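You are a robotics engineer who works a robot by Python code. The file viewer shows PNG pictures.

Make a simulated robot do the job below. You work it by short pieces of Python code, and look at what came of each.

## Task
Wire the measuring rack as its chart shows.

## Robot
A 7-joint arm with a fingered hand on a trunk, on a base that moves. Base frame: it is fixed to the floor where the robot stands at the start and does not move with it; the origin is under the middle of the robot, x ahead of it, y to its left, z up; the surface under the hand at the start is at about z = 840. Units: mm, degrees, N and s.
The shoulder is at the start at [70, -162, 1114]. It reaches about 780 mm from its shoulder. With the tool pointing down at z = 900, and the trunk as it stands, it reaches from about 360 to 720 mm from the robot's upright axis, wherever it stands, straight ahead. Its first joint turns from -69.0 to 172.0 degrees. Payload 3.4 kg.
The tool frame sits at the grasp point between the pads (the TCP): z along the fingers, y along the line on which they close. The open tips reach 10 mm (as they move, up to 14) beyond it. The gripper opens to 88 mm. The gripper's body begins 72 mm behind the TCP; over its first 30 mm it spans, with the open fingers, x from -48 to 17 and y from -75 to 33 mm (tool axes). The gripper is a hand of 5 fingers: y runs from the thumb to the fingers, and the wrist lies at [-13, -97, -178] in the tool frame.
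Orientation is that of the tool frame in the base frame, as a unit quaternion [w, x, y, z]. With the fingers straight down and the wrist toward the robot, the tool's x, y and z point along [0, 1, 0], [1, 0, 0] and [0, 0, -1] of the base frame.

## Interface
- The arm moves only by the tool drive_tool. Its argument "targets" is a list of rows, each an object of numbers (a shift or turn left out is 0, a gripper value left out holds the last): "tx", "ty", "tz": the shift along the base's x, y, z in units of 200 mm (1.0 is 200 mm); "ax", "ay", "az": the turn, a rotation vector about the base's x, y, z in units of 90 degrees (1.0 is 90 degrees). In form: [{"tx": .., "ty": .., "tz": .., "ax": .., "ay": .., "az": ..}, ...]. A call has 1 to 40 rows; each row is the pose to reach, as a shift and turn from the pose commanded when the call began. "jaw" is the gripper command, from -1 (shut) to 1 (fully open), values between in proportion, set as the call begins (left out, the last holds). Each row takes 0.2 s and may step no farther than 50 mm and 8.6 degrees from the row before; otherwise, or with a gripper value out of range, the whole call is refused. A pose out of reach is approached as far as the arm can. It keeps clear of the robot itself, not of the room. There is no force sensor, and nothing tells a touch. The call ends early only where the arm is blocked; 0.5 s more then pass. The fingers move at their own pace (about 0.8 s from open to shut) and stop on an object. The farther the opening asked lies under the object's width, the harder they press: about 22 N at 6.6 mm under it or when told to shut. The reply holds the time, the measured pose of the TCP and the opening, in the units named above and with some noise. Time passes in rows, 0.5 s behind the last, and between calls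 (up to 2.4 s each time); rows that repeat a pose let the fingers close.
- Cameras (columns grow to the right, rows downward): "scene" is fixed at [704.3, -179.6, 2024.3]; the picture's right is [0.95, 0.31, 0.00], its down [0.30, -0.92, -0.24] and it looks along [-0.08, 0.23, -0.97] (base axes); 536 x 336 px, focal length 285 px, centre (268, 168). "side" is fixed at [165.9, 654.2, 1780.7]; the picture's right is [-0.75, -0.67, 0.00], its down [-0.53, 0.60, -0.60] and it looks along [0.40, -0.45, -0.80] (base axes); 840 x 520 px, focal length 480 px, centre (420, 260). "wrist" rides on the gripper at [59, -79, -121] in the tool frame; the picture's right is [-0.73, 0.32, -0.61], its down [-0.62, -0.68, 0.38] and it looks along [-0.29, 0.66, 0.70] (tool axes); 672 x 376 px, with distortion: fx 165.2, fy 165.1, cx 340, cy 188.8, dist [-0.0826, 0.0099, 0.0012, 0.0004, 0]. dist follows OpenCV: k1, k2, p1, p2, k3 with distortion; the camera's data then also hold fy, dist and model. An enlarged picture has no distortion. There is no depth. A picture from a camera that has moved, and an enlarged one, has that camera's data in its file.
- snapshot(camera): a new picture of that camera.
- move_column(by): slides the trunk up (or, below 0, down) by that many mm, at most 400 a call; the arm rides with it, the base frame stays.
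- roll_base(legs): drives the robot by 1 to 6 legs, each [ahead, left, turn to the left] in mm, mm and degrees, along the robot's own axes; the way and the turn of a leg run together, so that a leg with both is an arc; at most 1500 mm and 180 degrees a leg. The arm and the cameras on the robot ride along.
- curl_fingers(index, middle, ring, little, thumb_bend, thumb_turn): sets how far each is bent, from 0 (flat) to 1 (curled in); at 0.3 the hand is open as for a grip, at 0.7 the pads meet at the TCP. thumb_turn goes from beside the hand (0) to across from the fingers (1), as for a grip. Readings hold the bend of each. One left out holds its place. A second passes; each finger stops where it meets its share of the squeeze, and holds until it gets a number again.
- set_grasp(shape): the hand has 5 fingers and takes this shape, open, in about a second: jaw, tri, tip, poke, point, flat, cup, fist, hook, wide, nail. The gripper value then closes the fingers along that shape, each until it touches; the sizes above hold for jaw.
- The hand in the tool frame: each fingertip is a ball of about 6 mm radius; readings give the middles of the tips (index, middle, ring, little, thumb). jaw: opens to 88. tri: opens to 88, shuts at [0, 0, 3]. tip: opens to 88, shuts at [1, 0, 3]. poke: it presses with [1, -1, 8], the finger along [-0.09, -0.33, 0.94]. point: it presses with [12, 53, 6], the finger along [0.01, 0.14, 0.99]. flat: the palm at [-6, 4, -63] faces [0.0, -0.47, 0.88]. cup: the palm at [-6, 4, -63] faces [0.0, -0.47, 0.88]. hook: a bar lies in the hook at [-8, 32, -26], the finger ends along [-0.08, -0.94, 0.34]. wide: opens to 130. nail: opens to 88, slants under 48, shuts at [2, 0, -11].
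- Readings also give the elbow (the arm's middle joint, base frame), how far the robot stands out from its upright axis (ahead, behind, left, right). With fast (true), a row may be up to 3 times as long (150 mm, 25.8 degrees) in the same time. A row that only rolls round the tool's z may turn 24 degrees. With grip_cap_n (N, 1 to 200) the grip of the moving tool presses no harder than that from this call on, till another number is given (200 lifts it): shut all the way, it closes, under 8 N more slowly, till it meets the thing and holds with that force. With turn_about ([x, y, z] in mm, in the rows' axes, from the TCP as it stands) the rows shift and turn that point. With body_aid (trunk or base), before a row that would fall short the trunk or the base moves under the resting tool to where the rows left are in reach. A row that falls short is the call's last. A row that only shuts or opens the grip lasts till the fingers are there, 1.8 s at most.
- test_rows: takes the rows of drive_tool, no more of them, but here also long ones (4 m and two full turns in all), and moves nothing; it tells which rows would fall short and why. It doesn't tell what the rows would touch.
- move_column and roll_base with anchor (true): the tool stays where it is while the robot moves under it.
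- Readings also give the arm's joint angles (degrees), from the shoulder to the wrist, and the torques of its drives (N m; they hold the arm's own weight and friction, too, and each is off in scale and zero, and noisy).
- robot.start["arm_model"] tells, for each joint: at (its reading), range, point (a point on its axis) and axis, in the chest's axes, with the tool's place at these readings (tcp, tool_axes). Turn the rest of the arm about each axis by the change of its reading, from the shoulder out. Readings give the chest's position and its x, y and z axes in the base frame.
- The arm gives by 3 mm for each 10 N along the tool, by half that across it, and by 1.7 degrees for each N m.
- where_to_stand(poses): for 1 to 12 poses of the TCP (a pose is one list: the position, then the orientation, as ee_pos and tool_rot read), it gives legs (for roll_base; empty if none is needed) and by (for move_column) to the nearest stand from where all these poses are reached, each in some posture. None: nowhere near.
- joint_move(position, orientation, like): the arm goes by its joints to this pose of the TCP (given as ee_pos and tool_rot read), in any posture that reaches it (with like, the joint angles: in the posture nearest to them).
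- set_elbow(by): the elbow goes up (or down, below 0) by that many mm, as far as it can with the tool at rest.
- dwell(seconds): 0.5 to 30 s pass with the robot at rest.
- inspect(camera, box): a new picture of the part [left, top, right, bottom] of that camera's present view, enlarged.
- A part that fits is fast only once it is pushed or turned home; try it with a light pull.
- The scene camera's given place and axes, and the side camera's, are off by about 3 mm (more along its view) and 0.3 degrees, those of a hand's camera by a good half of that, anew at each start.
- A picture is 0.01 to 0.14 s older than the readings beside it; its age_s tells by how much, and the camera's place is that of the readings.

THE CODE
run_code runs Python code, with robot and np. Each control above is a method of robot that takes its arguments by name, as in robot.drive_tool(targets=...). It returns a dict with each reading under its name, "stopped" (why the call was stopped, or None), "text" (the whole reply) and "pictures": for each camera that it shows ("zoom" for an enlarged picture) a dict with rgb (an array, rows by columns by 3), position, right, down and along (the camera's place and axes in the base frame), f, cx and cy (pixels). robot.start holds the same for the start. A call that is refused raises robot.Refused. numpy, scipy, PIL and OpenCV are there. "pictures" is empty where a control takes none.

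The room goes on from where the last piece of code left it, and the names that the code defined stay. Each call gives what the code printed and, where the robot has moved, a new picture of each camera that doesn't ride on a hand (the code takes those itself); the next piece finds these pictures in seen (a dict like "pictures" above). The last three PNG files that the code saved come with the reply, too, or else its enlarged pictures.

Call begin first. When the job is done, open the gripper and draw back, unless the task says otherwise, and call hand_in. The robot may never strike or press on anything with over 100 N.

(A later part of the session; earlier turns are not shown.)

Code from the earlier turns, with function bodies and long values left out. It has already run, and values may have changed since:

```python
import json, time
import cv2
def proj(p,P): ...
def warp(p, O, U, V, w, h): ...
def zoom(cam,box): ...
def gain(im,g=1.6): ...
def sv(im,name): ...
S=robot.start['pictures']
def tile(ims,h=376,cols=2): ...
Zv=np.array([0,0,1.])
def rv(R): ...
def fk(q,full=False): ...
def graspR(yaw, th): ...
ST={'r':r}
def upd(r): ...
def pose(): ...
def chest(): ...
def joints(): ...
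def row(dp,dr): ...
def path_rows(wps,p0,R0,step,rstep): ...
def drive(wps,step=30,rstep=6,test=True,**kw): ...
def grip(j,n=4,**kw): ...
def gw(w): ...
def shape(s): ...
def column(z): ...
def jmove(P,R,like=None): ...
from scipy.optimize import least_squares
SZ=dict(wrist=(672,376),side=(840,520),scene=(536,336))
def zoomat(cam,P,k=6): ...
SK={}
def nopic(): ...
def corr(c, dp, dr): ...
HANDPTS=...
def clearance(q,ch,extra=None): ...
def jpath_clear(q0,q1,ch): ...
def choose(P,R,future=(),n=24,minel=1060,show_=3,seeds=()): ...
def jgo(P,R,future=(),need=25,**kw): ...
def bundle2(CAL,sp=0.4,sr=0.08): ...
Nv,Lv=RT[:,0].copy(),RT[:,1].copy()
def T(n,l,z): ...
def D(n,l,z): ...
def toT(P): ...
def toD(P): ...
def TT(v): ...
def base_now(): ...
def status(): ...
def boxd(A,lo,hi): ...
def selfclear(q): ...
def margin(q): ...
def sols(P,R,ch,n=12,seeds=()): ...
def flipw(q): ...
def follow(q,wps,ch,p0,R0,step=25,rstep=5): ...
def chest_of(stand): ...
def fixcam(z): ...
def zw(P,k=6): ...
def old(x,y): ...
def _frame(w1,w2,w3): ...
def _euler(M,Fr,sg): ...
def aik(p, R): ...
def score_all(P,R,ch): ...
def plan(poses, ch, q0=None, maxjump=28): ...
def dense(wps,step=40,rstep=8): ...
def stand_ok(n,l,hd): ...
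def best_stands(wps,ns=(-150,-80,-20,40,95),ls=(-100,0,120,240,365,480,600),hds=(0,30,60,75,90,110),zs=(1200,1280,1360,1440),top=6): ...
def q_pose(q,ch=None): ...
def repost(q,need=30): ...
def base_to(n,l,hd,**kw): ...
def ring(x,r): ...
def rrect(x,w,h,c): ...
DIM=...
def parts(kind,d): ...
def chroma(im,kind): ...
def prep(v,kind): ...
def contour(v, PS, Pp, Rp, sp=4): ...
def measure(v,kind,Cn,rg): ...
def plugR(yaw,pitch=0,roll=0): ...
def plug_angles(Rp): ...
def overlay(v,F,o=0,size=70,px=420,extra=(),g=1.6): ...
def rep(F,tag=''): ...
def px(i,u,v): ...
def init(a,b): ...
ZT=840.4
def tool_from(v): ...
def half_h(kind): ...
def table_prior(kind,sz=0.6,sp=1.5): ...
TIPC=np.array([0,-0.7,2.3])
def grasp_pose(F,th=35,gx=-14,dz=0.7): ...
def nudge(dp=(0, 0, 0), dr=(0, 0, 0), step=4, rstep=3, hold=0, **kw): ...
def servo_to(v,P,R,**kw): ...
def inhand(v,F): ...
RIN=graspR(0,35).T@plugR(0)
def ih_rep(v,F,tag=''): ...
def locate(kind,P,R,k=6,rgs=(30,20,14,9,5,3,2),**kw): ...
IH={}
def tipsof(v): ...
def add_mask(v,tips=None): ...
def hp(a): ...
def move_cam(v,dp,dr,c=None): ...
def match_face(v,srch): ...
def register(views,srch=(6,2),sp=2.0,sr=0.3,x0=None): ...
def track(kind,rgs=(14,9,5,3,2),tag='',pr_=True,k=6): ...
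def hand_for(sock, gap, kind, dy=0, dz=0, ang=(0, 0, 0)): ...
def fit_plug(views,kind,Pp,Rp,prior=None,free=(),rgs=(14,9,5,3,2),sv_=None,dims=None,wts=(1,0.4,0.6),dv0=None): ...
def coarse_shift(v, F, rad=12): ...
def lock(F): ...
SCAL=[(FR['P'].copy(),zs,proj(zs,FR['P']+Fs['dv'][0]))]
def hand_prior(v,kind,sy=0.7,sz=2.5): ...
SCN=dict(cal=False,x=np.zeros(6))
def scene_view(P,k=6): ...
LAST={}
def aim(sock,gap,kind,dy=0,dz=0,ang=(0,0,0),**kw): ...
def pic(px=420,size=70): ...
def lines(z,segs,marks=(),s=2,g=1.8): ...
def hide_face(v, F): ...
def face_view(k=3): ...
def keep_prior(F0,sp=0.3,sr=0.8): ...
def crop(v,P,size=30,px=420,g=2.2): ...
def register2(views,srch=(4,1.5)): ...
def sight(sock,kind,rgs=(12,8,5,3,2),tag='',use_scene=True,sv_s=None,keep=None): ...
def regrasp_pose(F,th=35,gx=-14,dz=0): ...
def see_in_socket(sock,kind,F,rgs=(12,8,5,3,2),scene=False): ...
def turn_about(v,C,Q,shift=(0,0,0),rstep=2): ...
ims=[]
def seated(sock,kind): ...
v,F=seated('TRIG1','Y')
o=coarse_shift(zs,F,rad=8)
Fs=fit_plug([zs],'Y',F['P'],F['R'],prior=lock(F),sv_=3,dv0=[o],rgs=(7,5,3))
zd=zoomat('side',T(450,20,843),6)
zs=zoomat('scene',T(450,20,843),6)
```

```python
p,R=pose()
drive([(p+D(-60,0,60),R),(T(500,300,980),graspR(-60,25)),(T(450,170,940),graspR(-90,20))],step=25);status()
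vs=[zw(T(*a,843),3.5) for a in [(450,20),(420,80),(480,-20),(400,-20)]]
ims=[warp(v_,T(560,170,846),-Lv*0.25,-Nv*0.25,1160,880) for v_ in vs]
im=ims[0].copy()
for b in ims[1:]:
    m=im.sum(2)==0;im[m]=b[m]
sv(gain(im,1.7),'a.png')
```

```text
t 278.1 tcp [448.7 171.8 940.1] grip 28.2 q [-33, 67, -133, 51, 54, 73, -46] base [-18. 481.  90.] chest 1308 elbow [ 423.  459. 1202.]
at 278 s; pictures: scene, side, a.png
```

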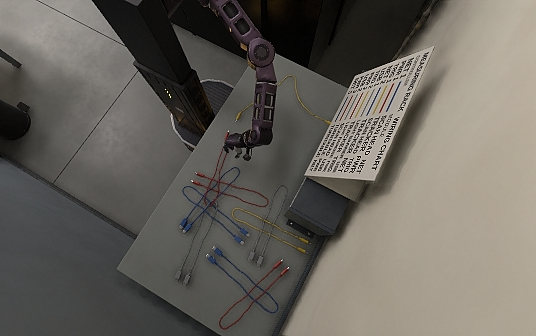

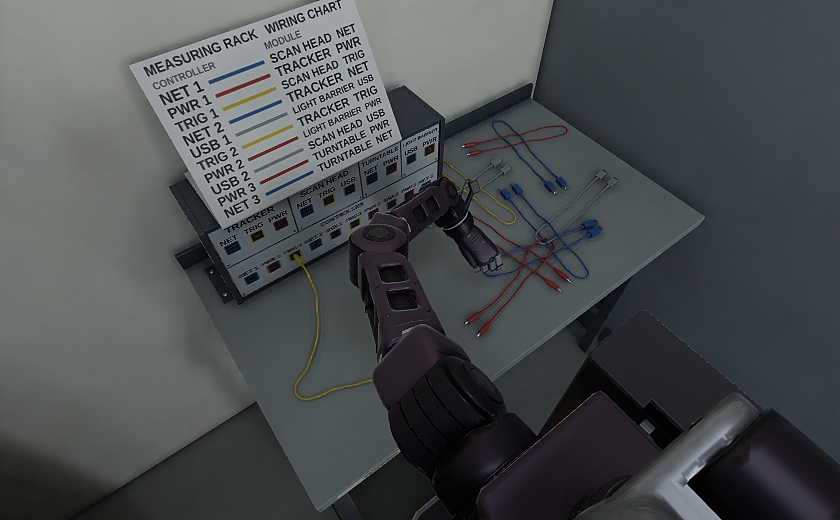

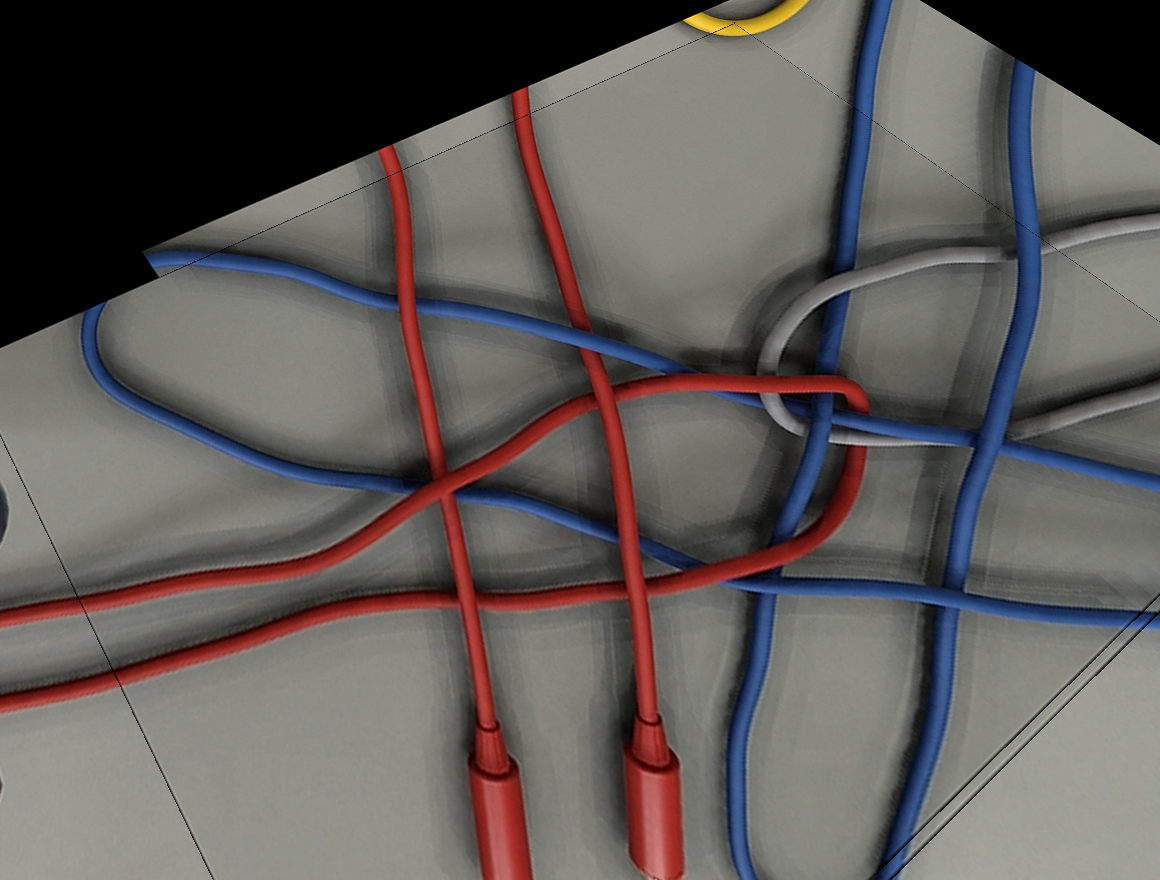

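```python
def scene_cal():
    def f(x): return np.concatenate([(proj(move_cam(z,x[:3],x[3:]),P)-uv)*(np.linalg.norm(P-z['position'])/z['f'])/0.3 for P,z,uv in SCAL]+[x[:3]/8,x[3:]/0.4])
    s=least_squares(f,np.zeros(6),loss='soft_l1');SCN['x']=s.x;print('scene cal',s.x.round(2),(s.fun[:-6]*0.3).round(2))
def raw_scene(P,k=6): return fixcam(zoomat('scene',P,k))
scene_cal()
def topview(n0=260,n1=940,l0=-440,l1=740,s=1.0,k=3.2,name='top.png',cam='scene',g=1.5):
    w,h=int((l1-l0)/s),int((n1-n0)/s);out=np.zeros((h,w,3),np.uint8);best=np.full((h,w),-1.0)
    ii,jj=np.meshgrid(np.arange(w),np.arange(h));PP=TT(np.stack([n1-jj*s,l1-ii*s,np.full(ii.shape,844.)],-1))
    U=proj(fixcam(S[cam]),PP);W_,H_=SZ[cam];ins=(U[...,0]>3)&(U[...,0]<W_-3)&(U[...,1]>3)&(U[...,1]<H_-3)
    a,b=W_/k,H_/k;u0,v0=U[ins].min(0);u1,v1=U[ins].max(0)
    for l in np.linspace(u0-3,max(u0-3,u1+3-a),int(np.ceil((u1-u0+6)/(a*0.95)))):
        for t in np.linspace(v0-3,max(v0-3,v1+3-b),int(np.ceil((v1-v0+6)/(b*0.95)))):
            if (ins&(best<0)&(U[...,0]>l)&(U[...,0]<l+a)&(U[...,1]>t)&(U[...,1]<t+b)).sum()<200: continue
            l_=min(max(l,0),W_-a);t_=min(max(t,0),H_-b)
            z=zoom(cam,[l_,t_,l_+a,t_+b]);z['cam']=cam;z=fixcam(z)
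            if cam=='scene': z=move_cam(z,SCN['x'][:3],SCN['x'][3:])
            uv=proj(z,PP);hh,ww=z['rgb'].shape[:2];q=np.minimum(np.minimum(uv[...,0],ww-1-uv[...,0]),np.minimum(uv[...,1],hh-1-uv[...,1]))-1
            m=q>np.maximum(best,0);out[m]=warp(z,T(n1,l1,844),-Lv*s,-Nv*s,w,h)[m];best[m]=q[m]
    LAST['top']=(out.copy(),n1,l1,s);out=gain(out,g)
    for n in range(int(np.ceil(n0/50)*50),int(n1)+1,50):
        j=int((n1-n)/s);cv2.putText(out,str(n),(2,j+4),0,0.4,(0,255,255),1)
        for l in range(int(np.ceil(l0/50)*50),int(l1)+1,50): cv2.drawMarker(out,(int((l1-l)/s),j),(0,255,255),cv2.MARKER_CROSS,5,1)
    for l in range(int(np.ceil(l0/100)*100),int(l1)+1,100): cv2.putText(out,str(l),(int((l1-l)/s)-14,h-4),0,0.4,(0,255,255),1)
    sv(out,name)
TH_=38
def pk(n,l,yaw,z=848,th=TH_): return (T(n,l,z),graspR(yaw,th))
t0=time.time()
print('ccw');o1=best_stands([pk(361,46,-169,900),pk(361,46,-169),pk(361,46,-169,950),pk(380,250,-100,1000),pk(480,520,-20,980),pk(620,550,0)],ns=(-220,-150,-80,-20,40,95),top=4)
print('cw');o2=best_stands([pk(361,46,191,900),pk(361,46,191),pk(361,46,191,950),pk(380,250,110,1000),pk(480,520,30,980),pk(620,550,0)],ns=(-220,-150,-80,-20,40,95),top=4)
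print('cw 90');o3=best_stands([pk(361,46,191,900),pk(361,46,191),pk(361,46,191,950),pk(380,250,130,1000),pk(480,600,90,980),pk(520,620,80)],ns=(-220,-150,-80,-20,40,95),top=4)
print('mirror');o4=best_stands([pk(361,46,11,900,0),pk(361,46,11,th=0),pk(361,46,11,950,0),pk(380,250,-50,1000,0),pk(480,600,-90,980,0),pk(520,620,-120,th=0)],ns=(-220,-150,-80,-20,40,95),top=4)
print(time.time()-t0);nopic()
```

```text
scene cal [-1.33 -1.94  4.33 -0.04  0.27 -0.41] [-0.02 -0.02  0.02  0.02]
ccw
4.8 (95, 240, 90, 1280) [98, 121, 135, 77, 33, 73, 17] [70, 7, 131, 64, 21, 45, -13]
cw
cw 90
13.0 (-20, 120, 75, 1280) [24, 95, -127, 86, 27, 65, 43] [57, 38, -95, 50, 18, -47, 159]
10.8 (95, 240, 30, 1360) [27, 77, -95, 88, -37, 52, 85] [42, -12, -91, 30, -13, -44, 153]
9.1 (-80, 120, 60, 1200) [1, 105, -72, 87, -1, 68, 76] [72, 18, -113, 29, 46, -35, 138]
6.3 (95, 240, 60, 1440) [-33, 60, -53, 57, -7, 59, 51] [32, 10, -74, 30, 155, 43, -8]
mirror
10.4 (40, 600, 75, 1200) [103, 123, 94, 63, -62, -44, -48] [107, 54, 130, 93, -122, -71, 160]
10.0 (-20, 480, 75, 1200) [-50, 81, -111, 96, -50, -47, -58] [-55, 110, -19, 72, 9, 60, 31]
8.5 (40, 600, 60, 1200) [109, 101, 92, 81, -55, -45, -62] [102, 33, 137, 94, -118, -72, 164]
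8.5 (40, 365, 90, 1280) [-40, 67, -110, 109, -26, -53, -72] [34, 85, -94, 68, -10, 49, 47]
7.823637962341309
at 278 s; pictures: none.png
```

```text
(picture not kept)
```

```python
def clearance(q,ch,extra=None):
    cp,cR=ch;p,R,pts,axs=fk(q,True)
    H=HANDPTS if extra is None else np.vstack([HANDPTS,extra])
    A=np.vstack([H@R.T+p,np.linspace(pts[3],pts[5],4),np.linspace(pts[1],pts[3],3)[1:]])
    rad=np.r_[np.zeros(len(H))+5,np.zeros(6)+55]
    A=toT(A@cR.T+cp)
    d_table=np.hypot(np.maximum(A[:,2]-860,0),np.maximum(np.maximum(262-A[:,0],A[:,1]-735),0))
    dl=np.maximum(np.maximum(70-A[:,1],A[:,1]-660),0)
    front=np.where(A[:,2]>1085,730+(A[:,2]-1090)*0.577,np.where(A[:,2]<930,695,RACKF['up']))
    d_rack=np.hypot(np.hypot(np.maximum(front-A[:,0],0),dl),np.maximum(A[:,2]-1355,0))
    d_wall=np.minimum(np.minimum(940-A[:,0],A[:,1]+440),1080-A[:,1])
    return float((np.minimum(np.minimum(d_table,d_rack),d_wall)-rad).min())
RACKF=dict(up=744)
def stand_now(): return (*base_now(),ST['r']['chest position'][2])
def ride_clear(q,a,b): return min(clearance(q,chest_of(np.array(a)+(np.array(b)-np.array(a))*t)) for t in np.linspace(0,1,12))
def base_path_ok(a,b): return all(stand_ok(*(np.array(a[:3])+(np.array(b[:3])-np.array(a[:3]))*t)) for t in np.linspace(0.15,1,8))
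def ride(st,need=20):
    # move base and trunk with the arm riding along: slide, then turn (or the other way round)
    q=joints();a=stand_now();zh=max(a[3],st[3])
    for mids in ([(st[0],st[1],a[2])],[(a[0],a[1],st[2])],[(min(a[0],st[0],-30),a[1],a[2]),(min(a[0],st[0],-30),st[1],a[2]),(min(a[0],st[0],-30),st[1],st[2])],[(min(a[0],st[0],-30),a[1],a[2]),(min(a[0],st[0],-30),a[1],st[2]),(min(a[0],st[0],-30),st[1],st[2])]):
        seq=[a,(*a[:3],zh)]+[(*m,zh) for m in mids]+[(*st[:3],zh),tuple(st)]
        if all(ride_clear(q,x,y)>need for x,y in zip(seq[1:-1],seq[2:])) and all(base_path_ok(x,y) for x,y in zip(seq[1:-2],seq[2:-1]) if np.abs(np.array(x[:3])-y[:3]).max()>12): break
    else: raise RuntimeError('no clear ride')
    if zh>a[3]+8: column(zh)
    for m in mids+[st[:3]]:
        if np.abs(np.array(base_now())-m).max()>4:
            r=base_to(*m)
            if r and r['stopped']: raise RuntimeError('base stopped')
    if abs(ST['r']['chest position'][2]-st[3])>8: column(st[3])
def to_stand(st,q):
    # q: posture wanted at that stand (its tool pose should be about 100 mm over the table)
    q=np.array(q,float);a=stand_now();q0=joints()
    for back in (None,-60,-140,-220,-300):
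        for lm in ([a[1]] if back is None else [a[1],(a[1]+st[1])/2,st[1],300]):
            zh=max(st[3],a[3],1300)
            for z in (zh,1445):
                m=(a[0] if back is None else min(back,a[0]),lm,a[2],z);ch=chest_of(m)
                if jpath_clear(q0,q,ch)>70 and ride_clear(q0,(*a[:3],z),m)>20 and max(toT(q_pose(x,ch)[0])[0] for x in (q0,q))<540:
                    if ride_clear(q,m,(st[0],st[1],m[2],z))>20 and ride_clear(q,(st[0],st[1],m[2],z),(*st[:3],z))>20 or ride_clear(q,m,(*m[:2],st[2],z))>20 and ride_clear(q,(*m[:2],st[2],z),(*st[:3],z))>20:
                        ride(m);P,R=q_pose(q);jmove(P,R,like=q)
                        if np.abs(joints()-q).max()>25: print('other posture',joints().round(),'wanted',q.round())
                        ride(st);return
    raise RuntimeError('no way to that stand')
def tuck(z=1000,nmax=600):
    p,R=pose();t=toT(p)
    if t[2]<z-5 or t[0]>nmax+5: drive([(T(min(t[0],max(nmax,t[0]-30)),t[1],max(t[2],min(z,t[2]+40))),R),(T(min(t[0],nmax),t[1],max(z,t[2])),R)],step=25)
def search_plug(v,kind,P,yaw,rad=22,dyaw=25):
    # template search on the table plane for a coloured plug
    s=0.5;n=int((rad+45)/s);zc=ZT+half_h(kind);c=np.array(P,float);c[2]=zc
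    im=warp(v,c+Lv*n*s+Nv*n*s,-Lv*s,-Nv*s,2*n+1,2*n+1).astype(np.float32);ch=np.clip(chroma(im,kind)/25,0,1)
    cam=dict(position=v['position']);best=None;PS=parts(kind,DIM[kind]);m=int(45/s)
    for y in yaw+np.arange(-dyaw,dyaw+1,4):
        t=np.zeros((2*m+1,2*m+1),np.float32);R=plugR(y)
        for p_ in PS[:2]:
            X=(p_+[15,0,0])@R.T+c;X=v['position']+(X-v['position'])*((zc-v['position'][2])/(X[:,2]-v['position'][2]))[:,None];d=toD(X-c)
            cv2.fillConvexPoly(t,cv2.convexHull(np.round(np.stack([m-d[:,1]/s,m-d[:,0]/s],1)).astype(np.int32)),1)
        t=t*2-cv2.dilate(t,np.ones((15,15)));cc=cv2.matchTemplate(ch,t,cv2.TM_CCORR)/(t>0).sum();j,i=np.unravel_index(cc.argmax(),cc.shape)
        if best is None or cc[j,i]>best[0]: best=(cc[j,i],c+D((n-m-j)*s,(n-m-i)*s,0)+R[:,0]*15,R)
    return best
TIPC=np.array([0.5,-0.9,2.3])
def pick_pose(F,th,mirror=False,gx=-15,up=0):
    yaw=plug_angles(F['R'])[0];R=graspR(yaw+(180 if mirror else 0),th);c=F['P']+F['R'][:,0]*gx;c=c+Zv*up
    return c-R@TIPC,R
def rel_rep(v,F,tag=''):
    p,R=tool_from(v);d=F['R'].T@(F['P']-(p+R@TIPC));
    if F['kind'] in 'YR': d=plugR(*plug_angles(F['R'])[:2]).T@(F['P']-(p+R@TIPC))
    yaw=np.degrees(np.arctan2(-(toD(R[:,1])[0]),toD(R[:,1])[1]))+180
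    print(f"{tag} axis from tips {d.round(1)} plug {toT(F['P']).round(1)} {plug_angles(F['R']).round(1)} dyaw {((plug_angles(F['R'])[0]-yaw+90)%180-90):.1f} w {ST['r']['grip_width']} {F['info']}");return d
def find_on_table(kind,n,l,yaw,th=TH_,mirror=False,rad=22,dyaw=25):
    c=T(n,l,ZT+half_h(kind));R=graspR(yaw+(180 if mirror else 0),th);Q=R@(graspR(0,th).T@plugR(0))
    drive([(c+Q@np.array([-30,-12,0])+Zv*75,R),(c+Q@np.array([-30,-12,38]),R)],step=25)
    v=zw(c,4.5)
    if kind=='G': P,Rp=c+plugR(yaw)[:,0]*15,plugR(yaw);sc=0
    else: sc,P,Rp=search_plug(v,kind,c,yaw,rad,dyaw)
    F=fit_plug([add_mask(v)],kind,P,Rp,prior=table_prior(kind,1.0,3),rgs=(12,8,5,3,2));print('found',round(float(sc),2),end='');rep(F);LAST.update(v=v,F=F);return v,F
def wide(kind): return 12 if kind in 'YR' else DIM[kind]['w']
def grab_plug(v,F,th=TH_,mirror=False,gx=-15,cap=14,press=1.5,opn=13):
    kind=F['kind'];grip(gw(wide(kind)+opn),grip_cap_n=200);up=max(0,7.2-half_h(kind))
    G,GR=pick_pose(F,th,mirror,gx,up);p,R=tool_from(v)
    rows=[row(x-p,rv(y@R.T)) for x,y in path_rows([(G+Zv*20,GR)],p,R,15,5)+path_rows([(G+Zv*3.5,GR)],G+Zv*20,GR,6,5)];upd(robot.drive_tool(targets=rows))
    v=add_mask(zw(F['P']-F['R'][:,0]*10,6));F=fit_plug([v],kind,F['P'],F['R'],prior=table_prior(kind,1.0,3),rgs=(12,8,5,3,2));d=rel_rep(v,F,'over')
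    if F['info'][0][0]<45 or abs(d[1])>4.5: LAST.update(v=v,F=F);sv(overlay(v,F),'a.png');raise RuntimeError('plug not seen well')
    G,GR=pick_pose(F,th,mirror,gx,up);servo_to(v,G,GR,step=2)
    grip(-1,n=6,grip_cap_n=4);w1=ST['r']['grip_width']
    if press: nudge([0,0,-press],step=1)
    grip(-1,n=5,grip_cap_n=cap)
    v=add_mask(zw(F['P']-F['R'][:,0]*10,6));F=fit_plug([v],kind,F['P'],F['R'],prior=table_prior(kind,1.0,3),rgs=(8,5,3,2));rel_rep(v,F,f'shut (w {w1} at 4 N)')
    IH['a'],IH['B']=inhand(v,F);IH['a2'],IH['B2']=IH['a'],IH['B'];IH['w']=ST['r']['grip_width'];IH['kind']=kind;im=overlay(v,F,extra=tipsof(v))
    nudge([0,0,12],step=3);v,F=check_hand();return [im,overlay(v,F,extra=tipsof(v))]
def check_hand(tag='held',rgs=(12,8,5,3,2),sr=4):
    kind=IH['kind'];p,R=pose();v=add_mask(zw(p+R@TIPC+R@IH['B'][:,0]*8,6));p,R=tool_from(v)
    F=fit_plug([v],kind,p+R@IH['a'],R@IH['B'],prior=keep_prior(dict(P=p+R@IH['a2'],R=R@IH['B2']),0.8,sr),rgs=rgs);rel_rep(v,F,tag)
    IH['a'],IH['B']=inhand(v,F);LAST.update(v=v,F=F);return v,F
o=best_stands([pk(361,46,11,960,20),pk(361,46,11,848,20),pk(361,46,11,930,20),pk(400,150,-50,1050,20)],ns=(-220,-150,-80,-20),hds=(60,75,90,110),top=8)
nopic()
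```

```text
35.2 (-150, 365, 60, 1200) [128, 54, 95, 120, -33, -40, -71] [131, 30, 106, 100, -1, 46, -48]
28.9 (-150, 480, 60, 1200) [130, 71, 81, 97, -50, -43, -54] [105, 45, 90, 89, -136, -52, 88]
27.4 (-150, 365, 75, 1200) [129, 74, 78, 112, -43, -48, -54] [107, 48, 87, 97, -137, -54, 93]
26.6 (-80, 600, 60, 1200) [86, 97, 112, 73, -54, -54, -42] [93, 64, 87, 86, -112, -54, 63]
26.4 (-150, 365, 60, 1440) [11, 11, 115, 86, -13, -50, 30] [64, 28, 121, 82, -112, -53, 109]
26.3 (-150, 120, 90, 1280) [138, 67, 104, 126, 13, -36, -94] [120, 44, 110, 95, 14, 55, -36]
24.8 (-80, 480, 75, 1280) [106, 103, 102, 89, -38, -52, -60] [67, 63, 114, 99, -101, -52, 65]
24.8 (-80, 480, 60, 1200) [145, 74, 66, 108, -45, -53, -67] [92, 42, 88, 107, -113, -55, 64]
at 278 s; pictures: none.png
```

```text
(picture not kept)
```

```python
val,st,qs=o[0]
tuck(1000,520);status()
to_stand(st,qs[0]);status()
v,F=find_on_table('R',357,46,-169,th=20,mirror=True)
sv(tile([overlay(v,F),gain(v['rgb'])],h=420),'a.png')
```

```text
t 279.1 tcp [ 448.2  170.1 1000.9] grip 28.2 q [-44, 77, -120, 62, 48, 72, -52] base [-18. 481.  90.] chest 1307 elbow [ 442.  474. 1247.]
Traceback (most recent call last):
  File "code74", line 4, in <module>
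    to_stand(st,qs[0]);status()
    ~~~~~~~~^^^^^^^^^^
  File "code73", line 41, in to_stand
    ride(m);P,R=q_pose(q);jmove(P,R,like=q)
                          ~~~~~^^^^^^^^^^^^
  File "code12", line 65, in jmove
    return upd(robot.joint_move(position=[float(x) for x in P],orientation=R2q(R),**kw))
               ~~~~~~~~~~~~~~~~^^^^^^^^^^^^^^^^^^^^^^^^^^^^^^^^^^^^^^^^^^^^^^^^^^^^^^^^
Refused: it found no way there; nothing moved
at 284 s; pictures: scene, side
```

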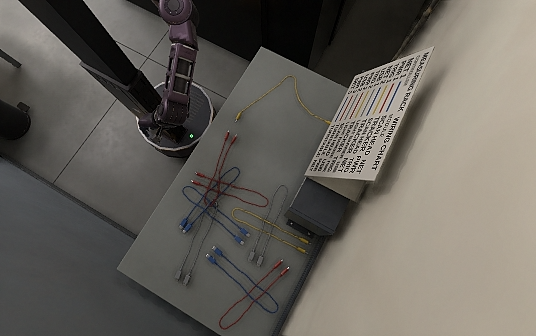

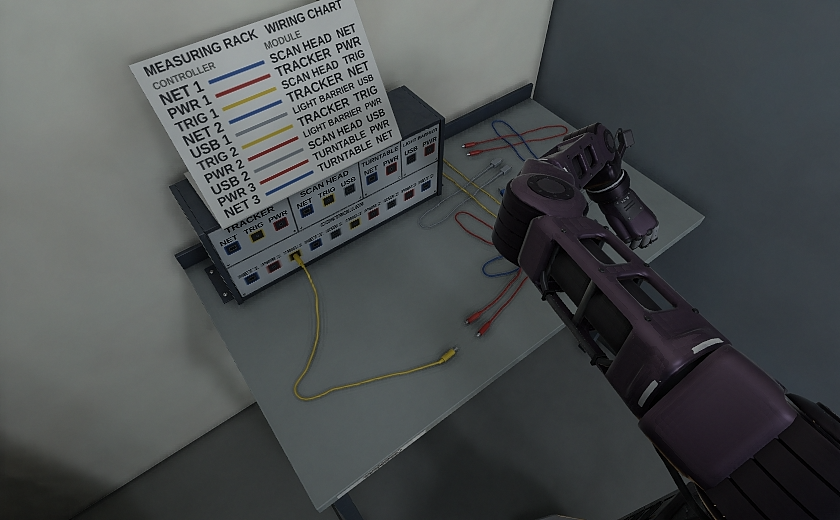

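```python
def jroute(q0,q1):
    # a few candidate joint routes; the one on which the tool strays least and the body stays clear
    q0=np.array(q0,float);q1=np.array(q1,float);c=[[q0,q1]]
    for f in (0.0,0.5,1.0):
        for q4 in (None,100):
            a=q0+(q1-q0)*f;a[1]=90;b=a.copy();a[[0,2]]=q0[[0,2]];b[[0,2]]=q1[[0,2]]
            if q4: a[3]=b[3]=q4
            c.append([q0,a,b,q1])
        a=q0+(q1-q0)*f;a[5]=0;b=a.copy();a[[4,6]]=q0[[4,6]];b[[4,6]]=q1[[4,6]];c.append([q0,a,b,q1])
    out=[]
    for r in c:
        Q=np.vstack([np.linspace(a,b,int(np.abs(b-a).max()/10)+2) for a,b in zip(r[:-1],r[1:])])
        if min(selfclear(q) for q in Q[2:])<10: continue
        P=np.array([fk(q)[0] for q in Q]);out.append((np.linalg.norm(np.diff(P,axis=0),axis=1).sum()+0.5*np.abs(np.diff(Q,axis=0)).max(1).sum(),r,Q))
    return sorted(out,key=lambda o:o[0])
def jwalk(route,step=45):
    for a,b in zip(route[:-1],route[1:]):
        n=int(np.ceil(np.abs(b-a).max()/step))
        for i in range(1,n+1):
            q=a+(b-a)*i/n;P,R=q_pose(q)
            try: jmove(P,R,like=q)
            except robot.Refused as e: print('refused at',q.round(),e);continue
    d=np.abs(joints()-route[-1]).max()
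    if d>25: print('other posture',joints().round(),'wanted',route[-1].round())
def to_stand(st,q):
    q=np.array(q,float);a=stand_now();q0=joints();RS=jroute(q0,q)[:3]
    for back in (None,-60,-140,-220,-300):
        for lm in ([a[1]] if back is None else [a[1],(a[1]+st[1])/2,st[1],300]):
            zh=max(st[3],a[3],1300)
            for z in (zh,1445):
                m=(a[0] if back is None else min(back,a[0]),lm,a[2],z);ch=chest_of(m)
                if ride_clear(q0,(*a[:3],z),m)<20: continue
                if not(ride_clear(q,m,(st[0],st[1],m[2],z))>20 and ride_clear(q,(st[0],st[1],m[2],z),(*st[:3],z))>20 or ride_clear(q,m,(*m[:2],st[2],z))>20 and ride_clear(q,(*m[:2],st[2],z),(*st[:3],z))>20): continue
                for _,r,Q in RS:
                    if min(clearance(x,ch) for x in Q)>75:
                        ride(m);jwalk(r);ride(st);return
    raise RuntimeError('no way to that stand')
to_stand(st,qs[0]);status()
v,F=find_on_table('R',357,46,-169,th=20,mirror=True)
sv(tile([overlay(v,F),gain(v['rgb'])],h=420),'a.png')
```

```text
t 301.6 tcp [360.9  37.  958.4] grip 28.2 q [127, 54, 94, 120, -33, -41, -71] base [-150.  360.   60.] chest 1201 elbow [ 319.  313. 1296.]
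found 0.83 [338.33  43.21 846.94] [-173.     0.5   -0. ] [(130, 146, 0.07)]
at 303 s; pictures: scene, side, a.png
```

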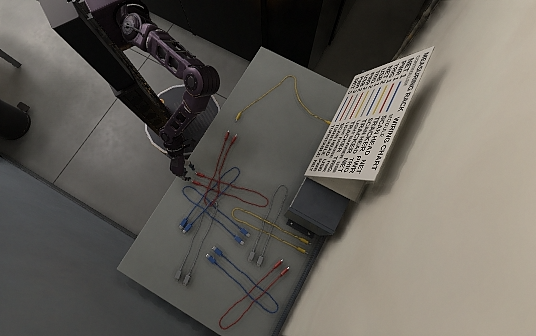

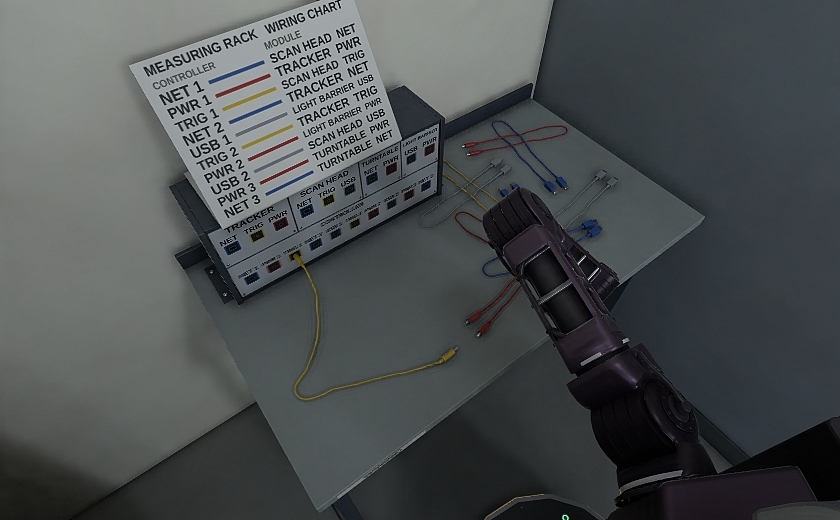

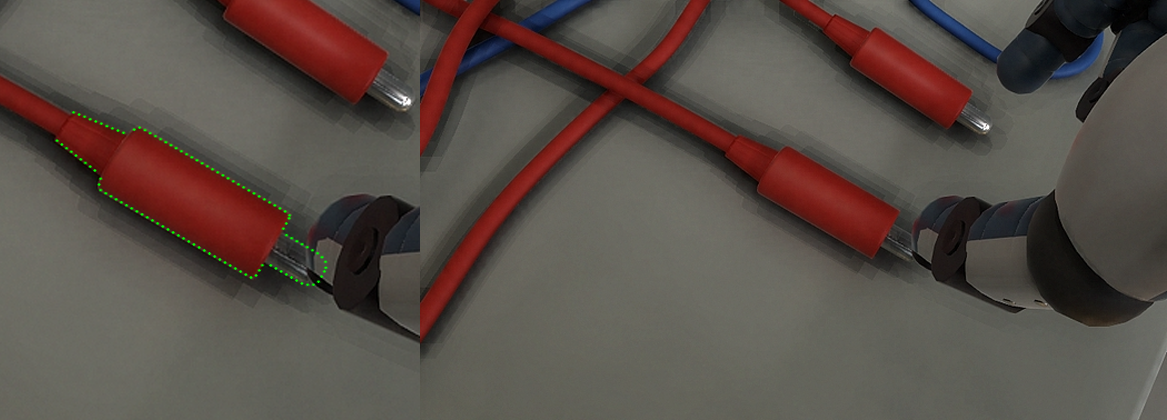

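```python
ims=grab_plug(v,F,th=20,mirror=True);print(ST['r']['fingertips'][0],ST['r']['fingertips'][4])
upd(robot.dwell(seconds=2));v,F=check_hand();status()
sv(tile(ims+[overlay(v,F)],h=420,cols=3),'a.png')
```

```text
over axis from tips [15.5  0.2 -3.5] plug [338.5  45.  846.9] [-173.9    1.3   -0.4] dyaw -0.8 w 24.2 [(92, 143, 0.12)]
shut (w 2.9 at 4 N) axis from tips [13.8 -1.2 -2. ] plug [338.8  45.  846.4] [-173.8    2.5   -0.3] dyaw -0.3 w 2.9 [(54, 142, 0.12)]
held axis from tips [14.3 -1.5 -2.2] plug [338.8  45.  856.9] [-171.9    4.1   -0.6] dyaw 1.6 w 1.8 [(56, 143, 0.08)]
[0.4, 6.9, 3.1] [0.0, -11.9, 2.9]
held axis from tips [13.8 -1.5 -2.2] plug [339.3  45.9 856.5] [-175.6    3.5   -0.3] dyaw -2.1 w 2.3 [(52, 140, 0.1)]
t 313.9 tcp [352.2  44.1 859.4] grip 2.3 q [117, 66, 118, 113, -7, -39, -89] base [-150.  360.   60.] chest 1201 elbow [ 328.  278. 1233.]
at 314 s; pictures: scene, side, a.png
```

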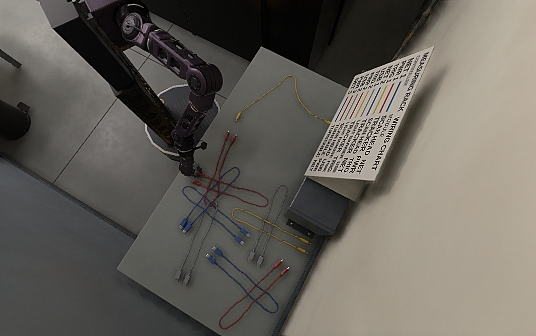

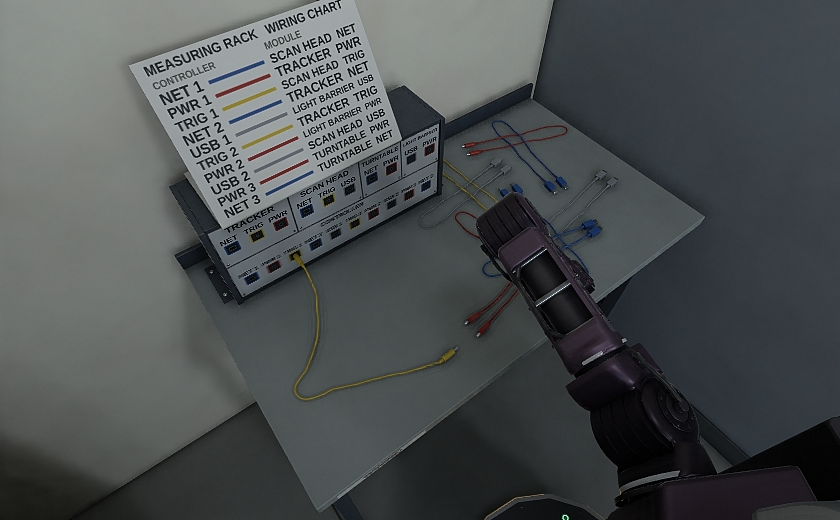

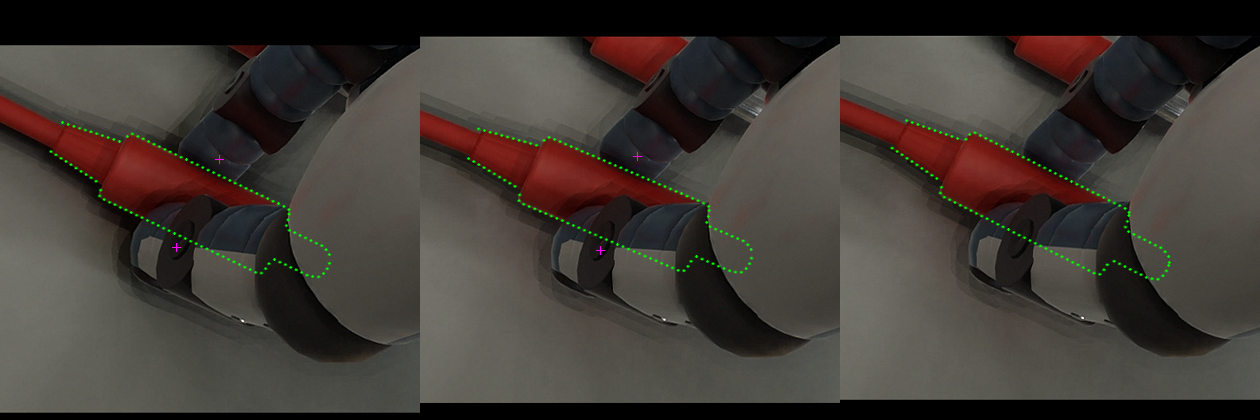

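```python
drive([pk(352,50,5,930,20),pk(390,150,-45,1040,15)],step=15,rstep=4);check_hand();status()
base_to(-150,560,60);check_hand();status()
topview(260,760,-260,500,s=0.8,k=4)
```

```text
held axis from tips [13.9 -1.1 -2.6] plug [ 382.6  160.  1039. ] [135.2  14.8  -0.3] dyaw 0.5 w 2.6 [(55, 142, 0.15)]
t 318.6 tcp [ 390.5  149.8 1040.8] grip 2.6 q [131, 29, 105, 104, 1, 43, -56] base [-150.  360.   60.] chest 1201 elbow [ 275.  425. 1363.]
held axis from tips [14.  -1.3 -2.7] plug [ 382.2  360.8 1039.8] [134.7  14.1  -0.1] dyaw 0.2 w 2.6 [(54, 142, 0.14)]
t 320.8 tcp [ 389.2  350.8 1040.3] grip 2.6 q [131, 29, 105, 104, 1, 43, -56] base [-149.  563.   60.] chest 1200 elbow [ 274.  624. 1363.]
at 324 s; pictures: scene, side, top.png
```

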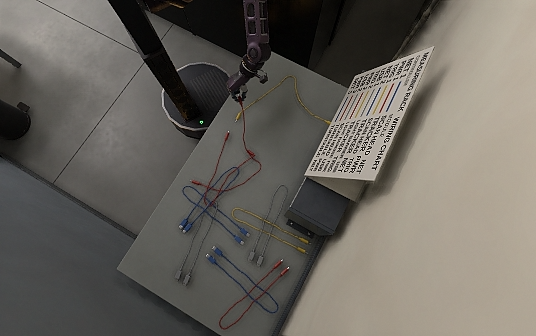

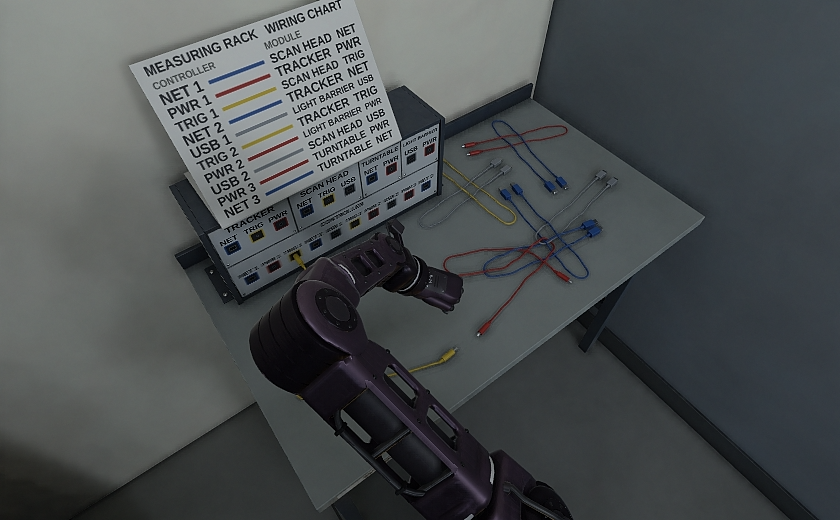

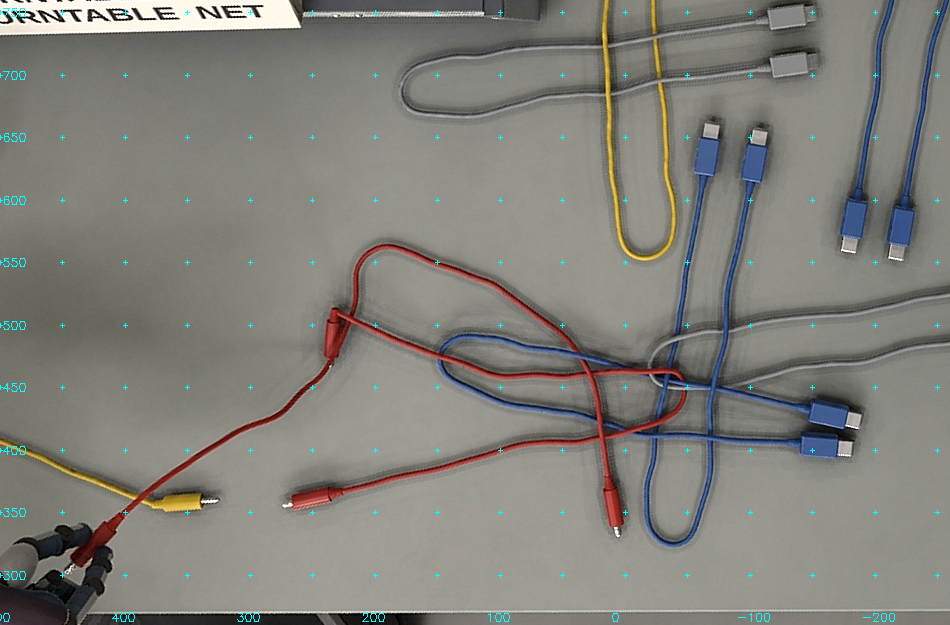

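```python
column(1440);check_hand();status()
topview(260,700,-200,560,s=1.0,k=4,name='a.png')
base_to(-150,720,60);check_hand();status()
topview(260,700,-200,560,s=1.0,k=4,name='b.png')
```

```text
held axis from tips [13.9 -1.3 -2.9] plug [ 382.1  359.3 1278.6] [136.4  17.3  -0.6] dyaw 2.0 w 4.9 [(52, 142, 0.08)]
t 329.6 tcp [ 389.4  348.9 1280.3] grip 4.9 q [131, 29, 105, 104, 1, 43, -56] base [-149.  563.   60.] chest 1438 elbow [ 277.  623. 1604.]
held axis from tips [13.8 -1.2 -2. ] plug [ 383.   517.9 1278. ] [134.2   7.4  -0.3] dyaw -0.3 w 0.0 [(0, 143, None)]
t 334.1 tcp [ 389.2  506.8 1281.1] grip 0.0 q [131, 29, 105, 104, 1, 43, -56] base [-151.  719.   60.] chest 1438 elbow [ 276.  783. 1602.]
at 335 s; pictures: scene, side, a.png, b.png
```

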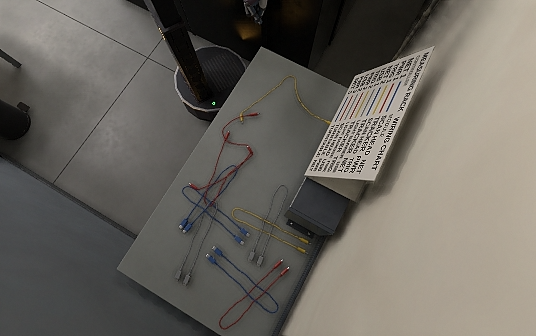

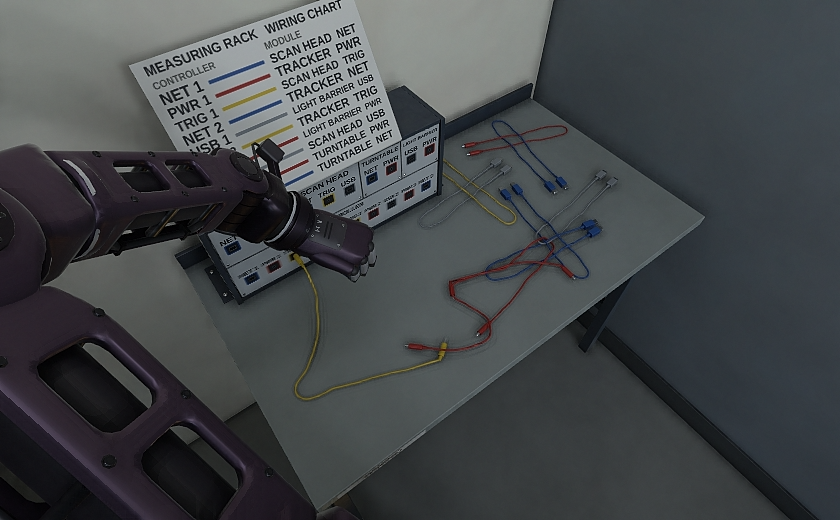

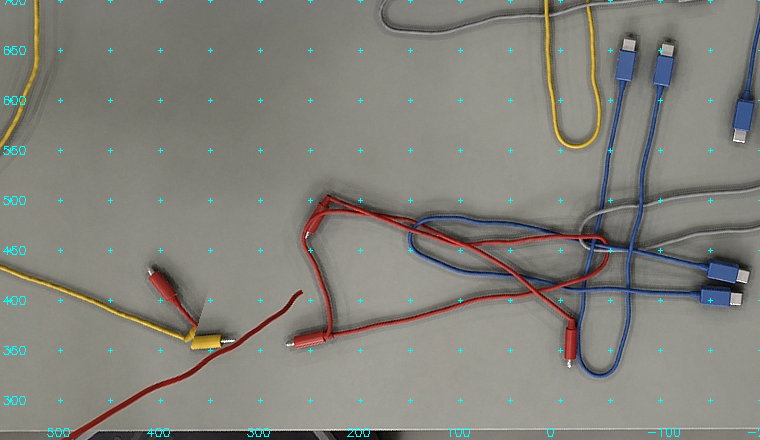

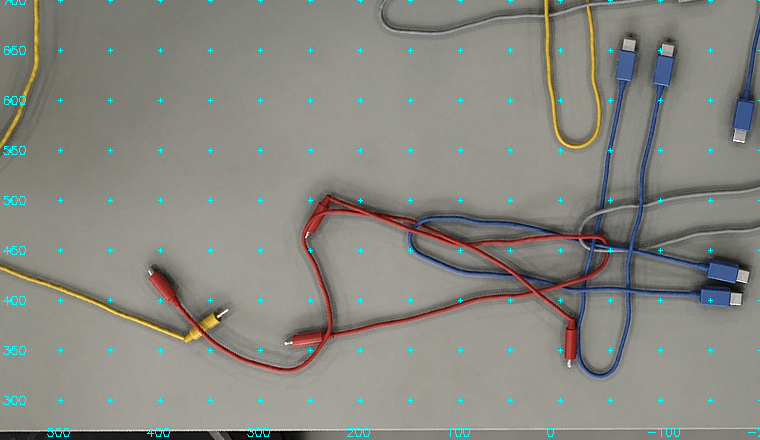

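```python
def go_best(wps,pick=0,**kw):
    o=best_stands(wps,top=3,**kw)
    a=np.array(stand_now());q0=joints();c=[]
    v,qs=plan(dense(wps),chest())
    if v>0: o.append((v+3,tuple(a),qs))
    for v,st,qs in o:
        c.append((min(v,27)-0.02*np.abs(qs[0]-q0).max()-0.004*np.abs(np.array(st)-a).sum(),v,st,qs))
    c.sort(key=lambda x:-x[0]);_,v,st,qs=c[pick];print('stand',np.round(st),'margin',round(v),qs[0].round())
    to_stand(st,qs[0]);status()
shape('nail');grip(gw(24),grip_cap_n=200);print(ST['r']['fingertips'],ST['r']['bend'],ST['r']['grip_width'])
go_best([pk(400,400,35,960,30),pk(415,400,35,845,30),pk(415,400,35,900,30),pk(640,520,0,900,30),pk(730,550,0,900,30)],hds=(60,75,90,110),ls=(240,365,480,600,720))
v,F=find_on_table('R',418,398,33,th=30)
sv(tile([overlay(v,F),gain(v['rgb'])],h=420),'a.png')
```

```text
[[1.9, 17.7, -10.9], [-6.6, -3.2, -38.6], [-20.9, -6.2, -47.6], [-29.8, -7.4, -52.4], [0.3, -19.2, -11.0]] [0.7, 0.93, 0.95, 0.96, 0.5, 1.0] 24.6
10.1 (-80, 720, 60, 1200) [159, 66, 65, 120, -45, -70, -94] [64, 46, 104, 36, 70, 42, -87]
6.3 (-20, 600, 75, 1360) [4, -10, 134, 119, 30, -70, 8] [8, 54, -2, 21, 14, -58, 145]
4.9 (40, 600, 60, 1360) [16, -17, 135, 129, 36, -76, -7] [64, 21, 134, 59, 24, 18, -48]
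stand [ -80  720   60 1200] margin 10 [159.  66.  65. 120. -45. -70. -94.]
t 350.3 tcp [402.3 396.  959.7] grip 24.4 q [155, 67, 68, 120, -45, -72, -92] base [-79. 718.  60.] chest 1201 elbow [ 365.  576. 1295.]
found 0.81 [426.47 405.63 845.65] [44.  -5.1 -0.3] [(128, 146, 0.1)]
at 352 s; pictures: scene, side, a.png
```

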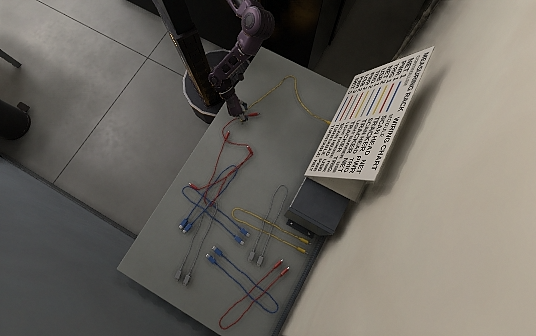

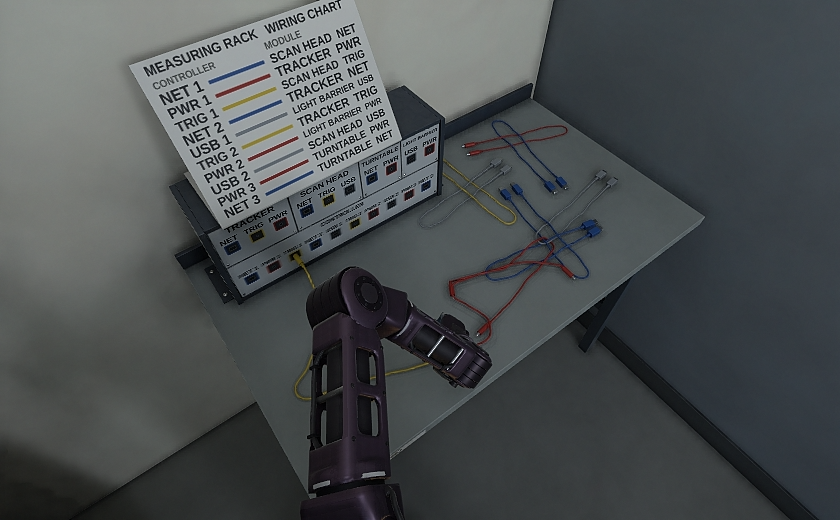

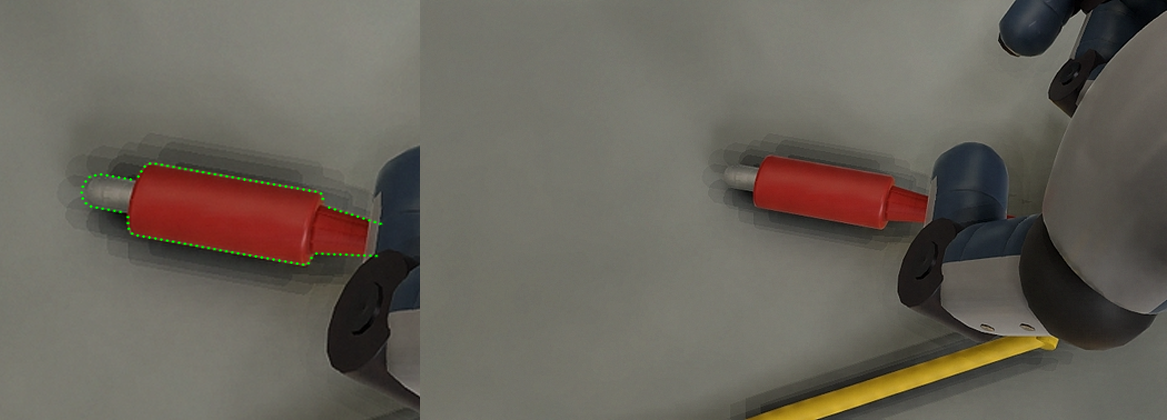

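```python
TIPT=TIPC.copy();TIPN=np.array([1.6,-0.8,-11.0]);TIPC=TIPN
def add_mask(v,tips=None):
    p,R=tool_from(v);ft=np.array(ST['r']['fingertips'] if tips is None else tips,float);m=np.zeros(v['rgb'].shape[:2],np.uint8)
    def caps(a,b,ra,rb):
        for t in np.linspace(0,1,12):
            X=p+R@(np.array(a)*(1-t)+np.array(b)*t);u=proj(v,X);rr=(ra*(1-t)+rb*t)*v['f']/((X-v['position'])@v['along'])
            cv2.circle(m,(int(round(u[0])),int(round(u[1]))),int(round(rr)),255,-1)
    ti,tt=ft[0],ft[4]
    if ST['r']['shape']=='nail':
        caps(ti,ti+[0,8,-7],7.8,7.5);caps(tt,tt+[0,-17,-2],7.8,8.5);caps(tt+[0,-17,-2],[0,-33,-35],8,8);caps([0,-33,-40],[0,-35,-60],11,14)
    else:
        caps(ti,ti+[0,3,-10],7.8,7.5)
        caps(tt,tt+[0,-6,-14],8.3,8.5);caps(tt+[0,-6,-14],tt*0.5+[0,-23,-33],7.5,7.5);caps(tt*0.5+[0,-23,-38],[0,-35,-60],10.5,14)
    v['mask']=m;return v
def look_plug(F,tag='',sz=1.0,sp=4,rgs=(12,8,5,3,2)):
    v=add_mask(zw(F['P']-F['R'][:,0]*10,6));F=fit_plug([v],F['kind'],F['P'],F['R'],prior=table_prior(F['kind'],sz,sp),rgs=rgs);rel_rep(v,F,tag);LAST.update(v=v,F=F);return v,F
G,GR=pick_pose(F,30,gx=-16,up=0)
servo_to(v,G+Zv*22,GR,step=12);nudge([0,0,-15],step=5)
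ims=[]
for i in range(6):
    v,F=look_plug(F,f"{i} z {ST['r']['ee_pos'][2]} tq {np.round(ST['r']['joint torques'][:4],1)}");print('    ',ST['r']['fingertips'][0],ST['r']['fingertips'][4])
    if i in(0,3,5): ims.append(overlay(v,F,extra=tipsof(v)))
    if i<5: nudge([0,0,-1.5])
sv(tile(ims,h=420,cols=3),'a.png')
```

```text
0 z 844.9 tq [ -2.6 -12.   -1.9   0.1] axis from tips [16.4  0.2 -7.4] plug [426.4 406.8 846.7] [43.8 -5.9 -0.1] dyaw -0.1 w 24.4 [(73, 142, 0.1)]
     [1.9, 17.7, -10.9] [1.6, -18.0, -11.3]
1 z 843.5 tq [ -2.5 -11.7  -2.    0.1] axis from tips [16.3  0.6 -5.7] plug [427.4 406.3 846.8] [43.7 -6.1  0. ] dyaw -0.2 w 24.4 [(77, 143, 0.1)]
     [1.9, 17.7, -10.9] [1.6, -18.0, -11.3]
2 z 842.6 tq [ -2.3 -11.8  -1.8   0.3] axis from tips [16.4  0.  -5. ] plug [427.4 406.9 845.5] [42.9 -5.2 -0.1] dyaw -1.0 w 24.4 [(79, 141, 0.13)]
     [1.9, 17.7, -10.9] [1.6, -18.0, -11.3]
3 z 840.8 tq [ -2.8 -11.7  -2.   -0.1] axis from tips [15.5  0.2 -5.1] plug [426.5 405.1 845.9] [37.9 -1.3 -0.1] dyaw -6.0 w 24.4 [(81, 141, 0.11)]
     [1.9, 17.7, -10.9] [1.6, -18.0, -11.3]
4 z 839.2 tq [ -2.2 -11.4  -1.7   0.5] axis from tips [16.   1.7 -2.8] plug [427.4 406.6 845.4] [37.  -3.2 -0.1] dyaw -7.0 w 24.0 [(86, 142, 0.12)]
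     [1.9, 17.7, -10.9] [1.6, -18.0, -11.3]
5 z 837.7 tq [ -2.5 -10.2  -1.8   0.3] axis from tips [16.3  2.  -2.3] plug [426.2 407.3 846.2] [43.2 -0.3  0.3] dyaw -0.6 w 23.9 [(82, 143, 0.11)]
     [1.9, 17.7, -10.9] [1.6, -18.0, -11.3]
at 358 s; pictures: scene, side, a.png
```

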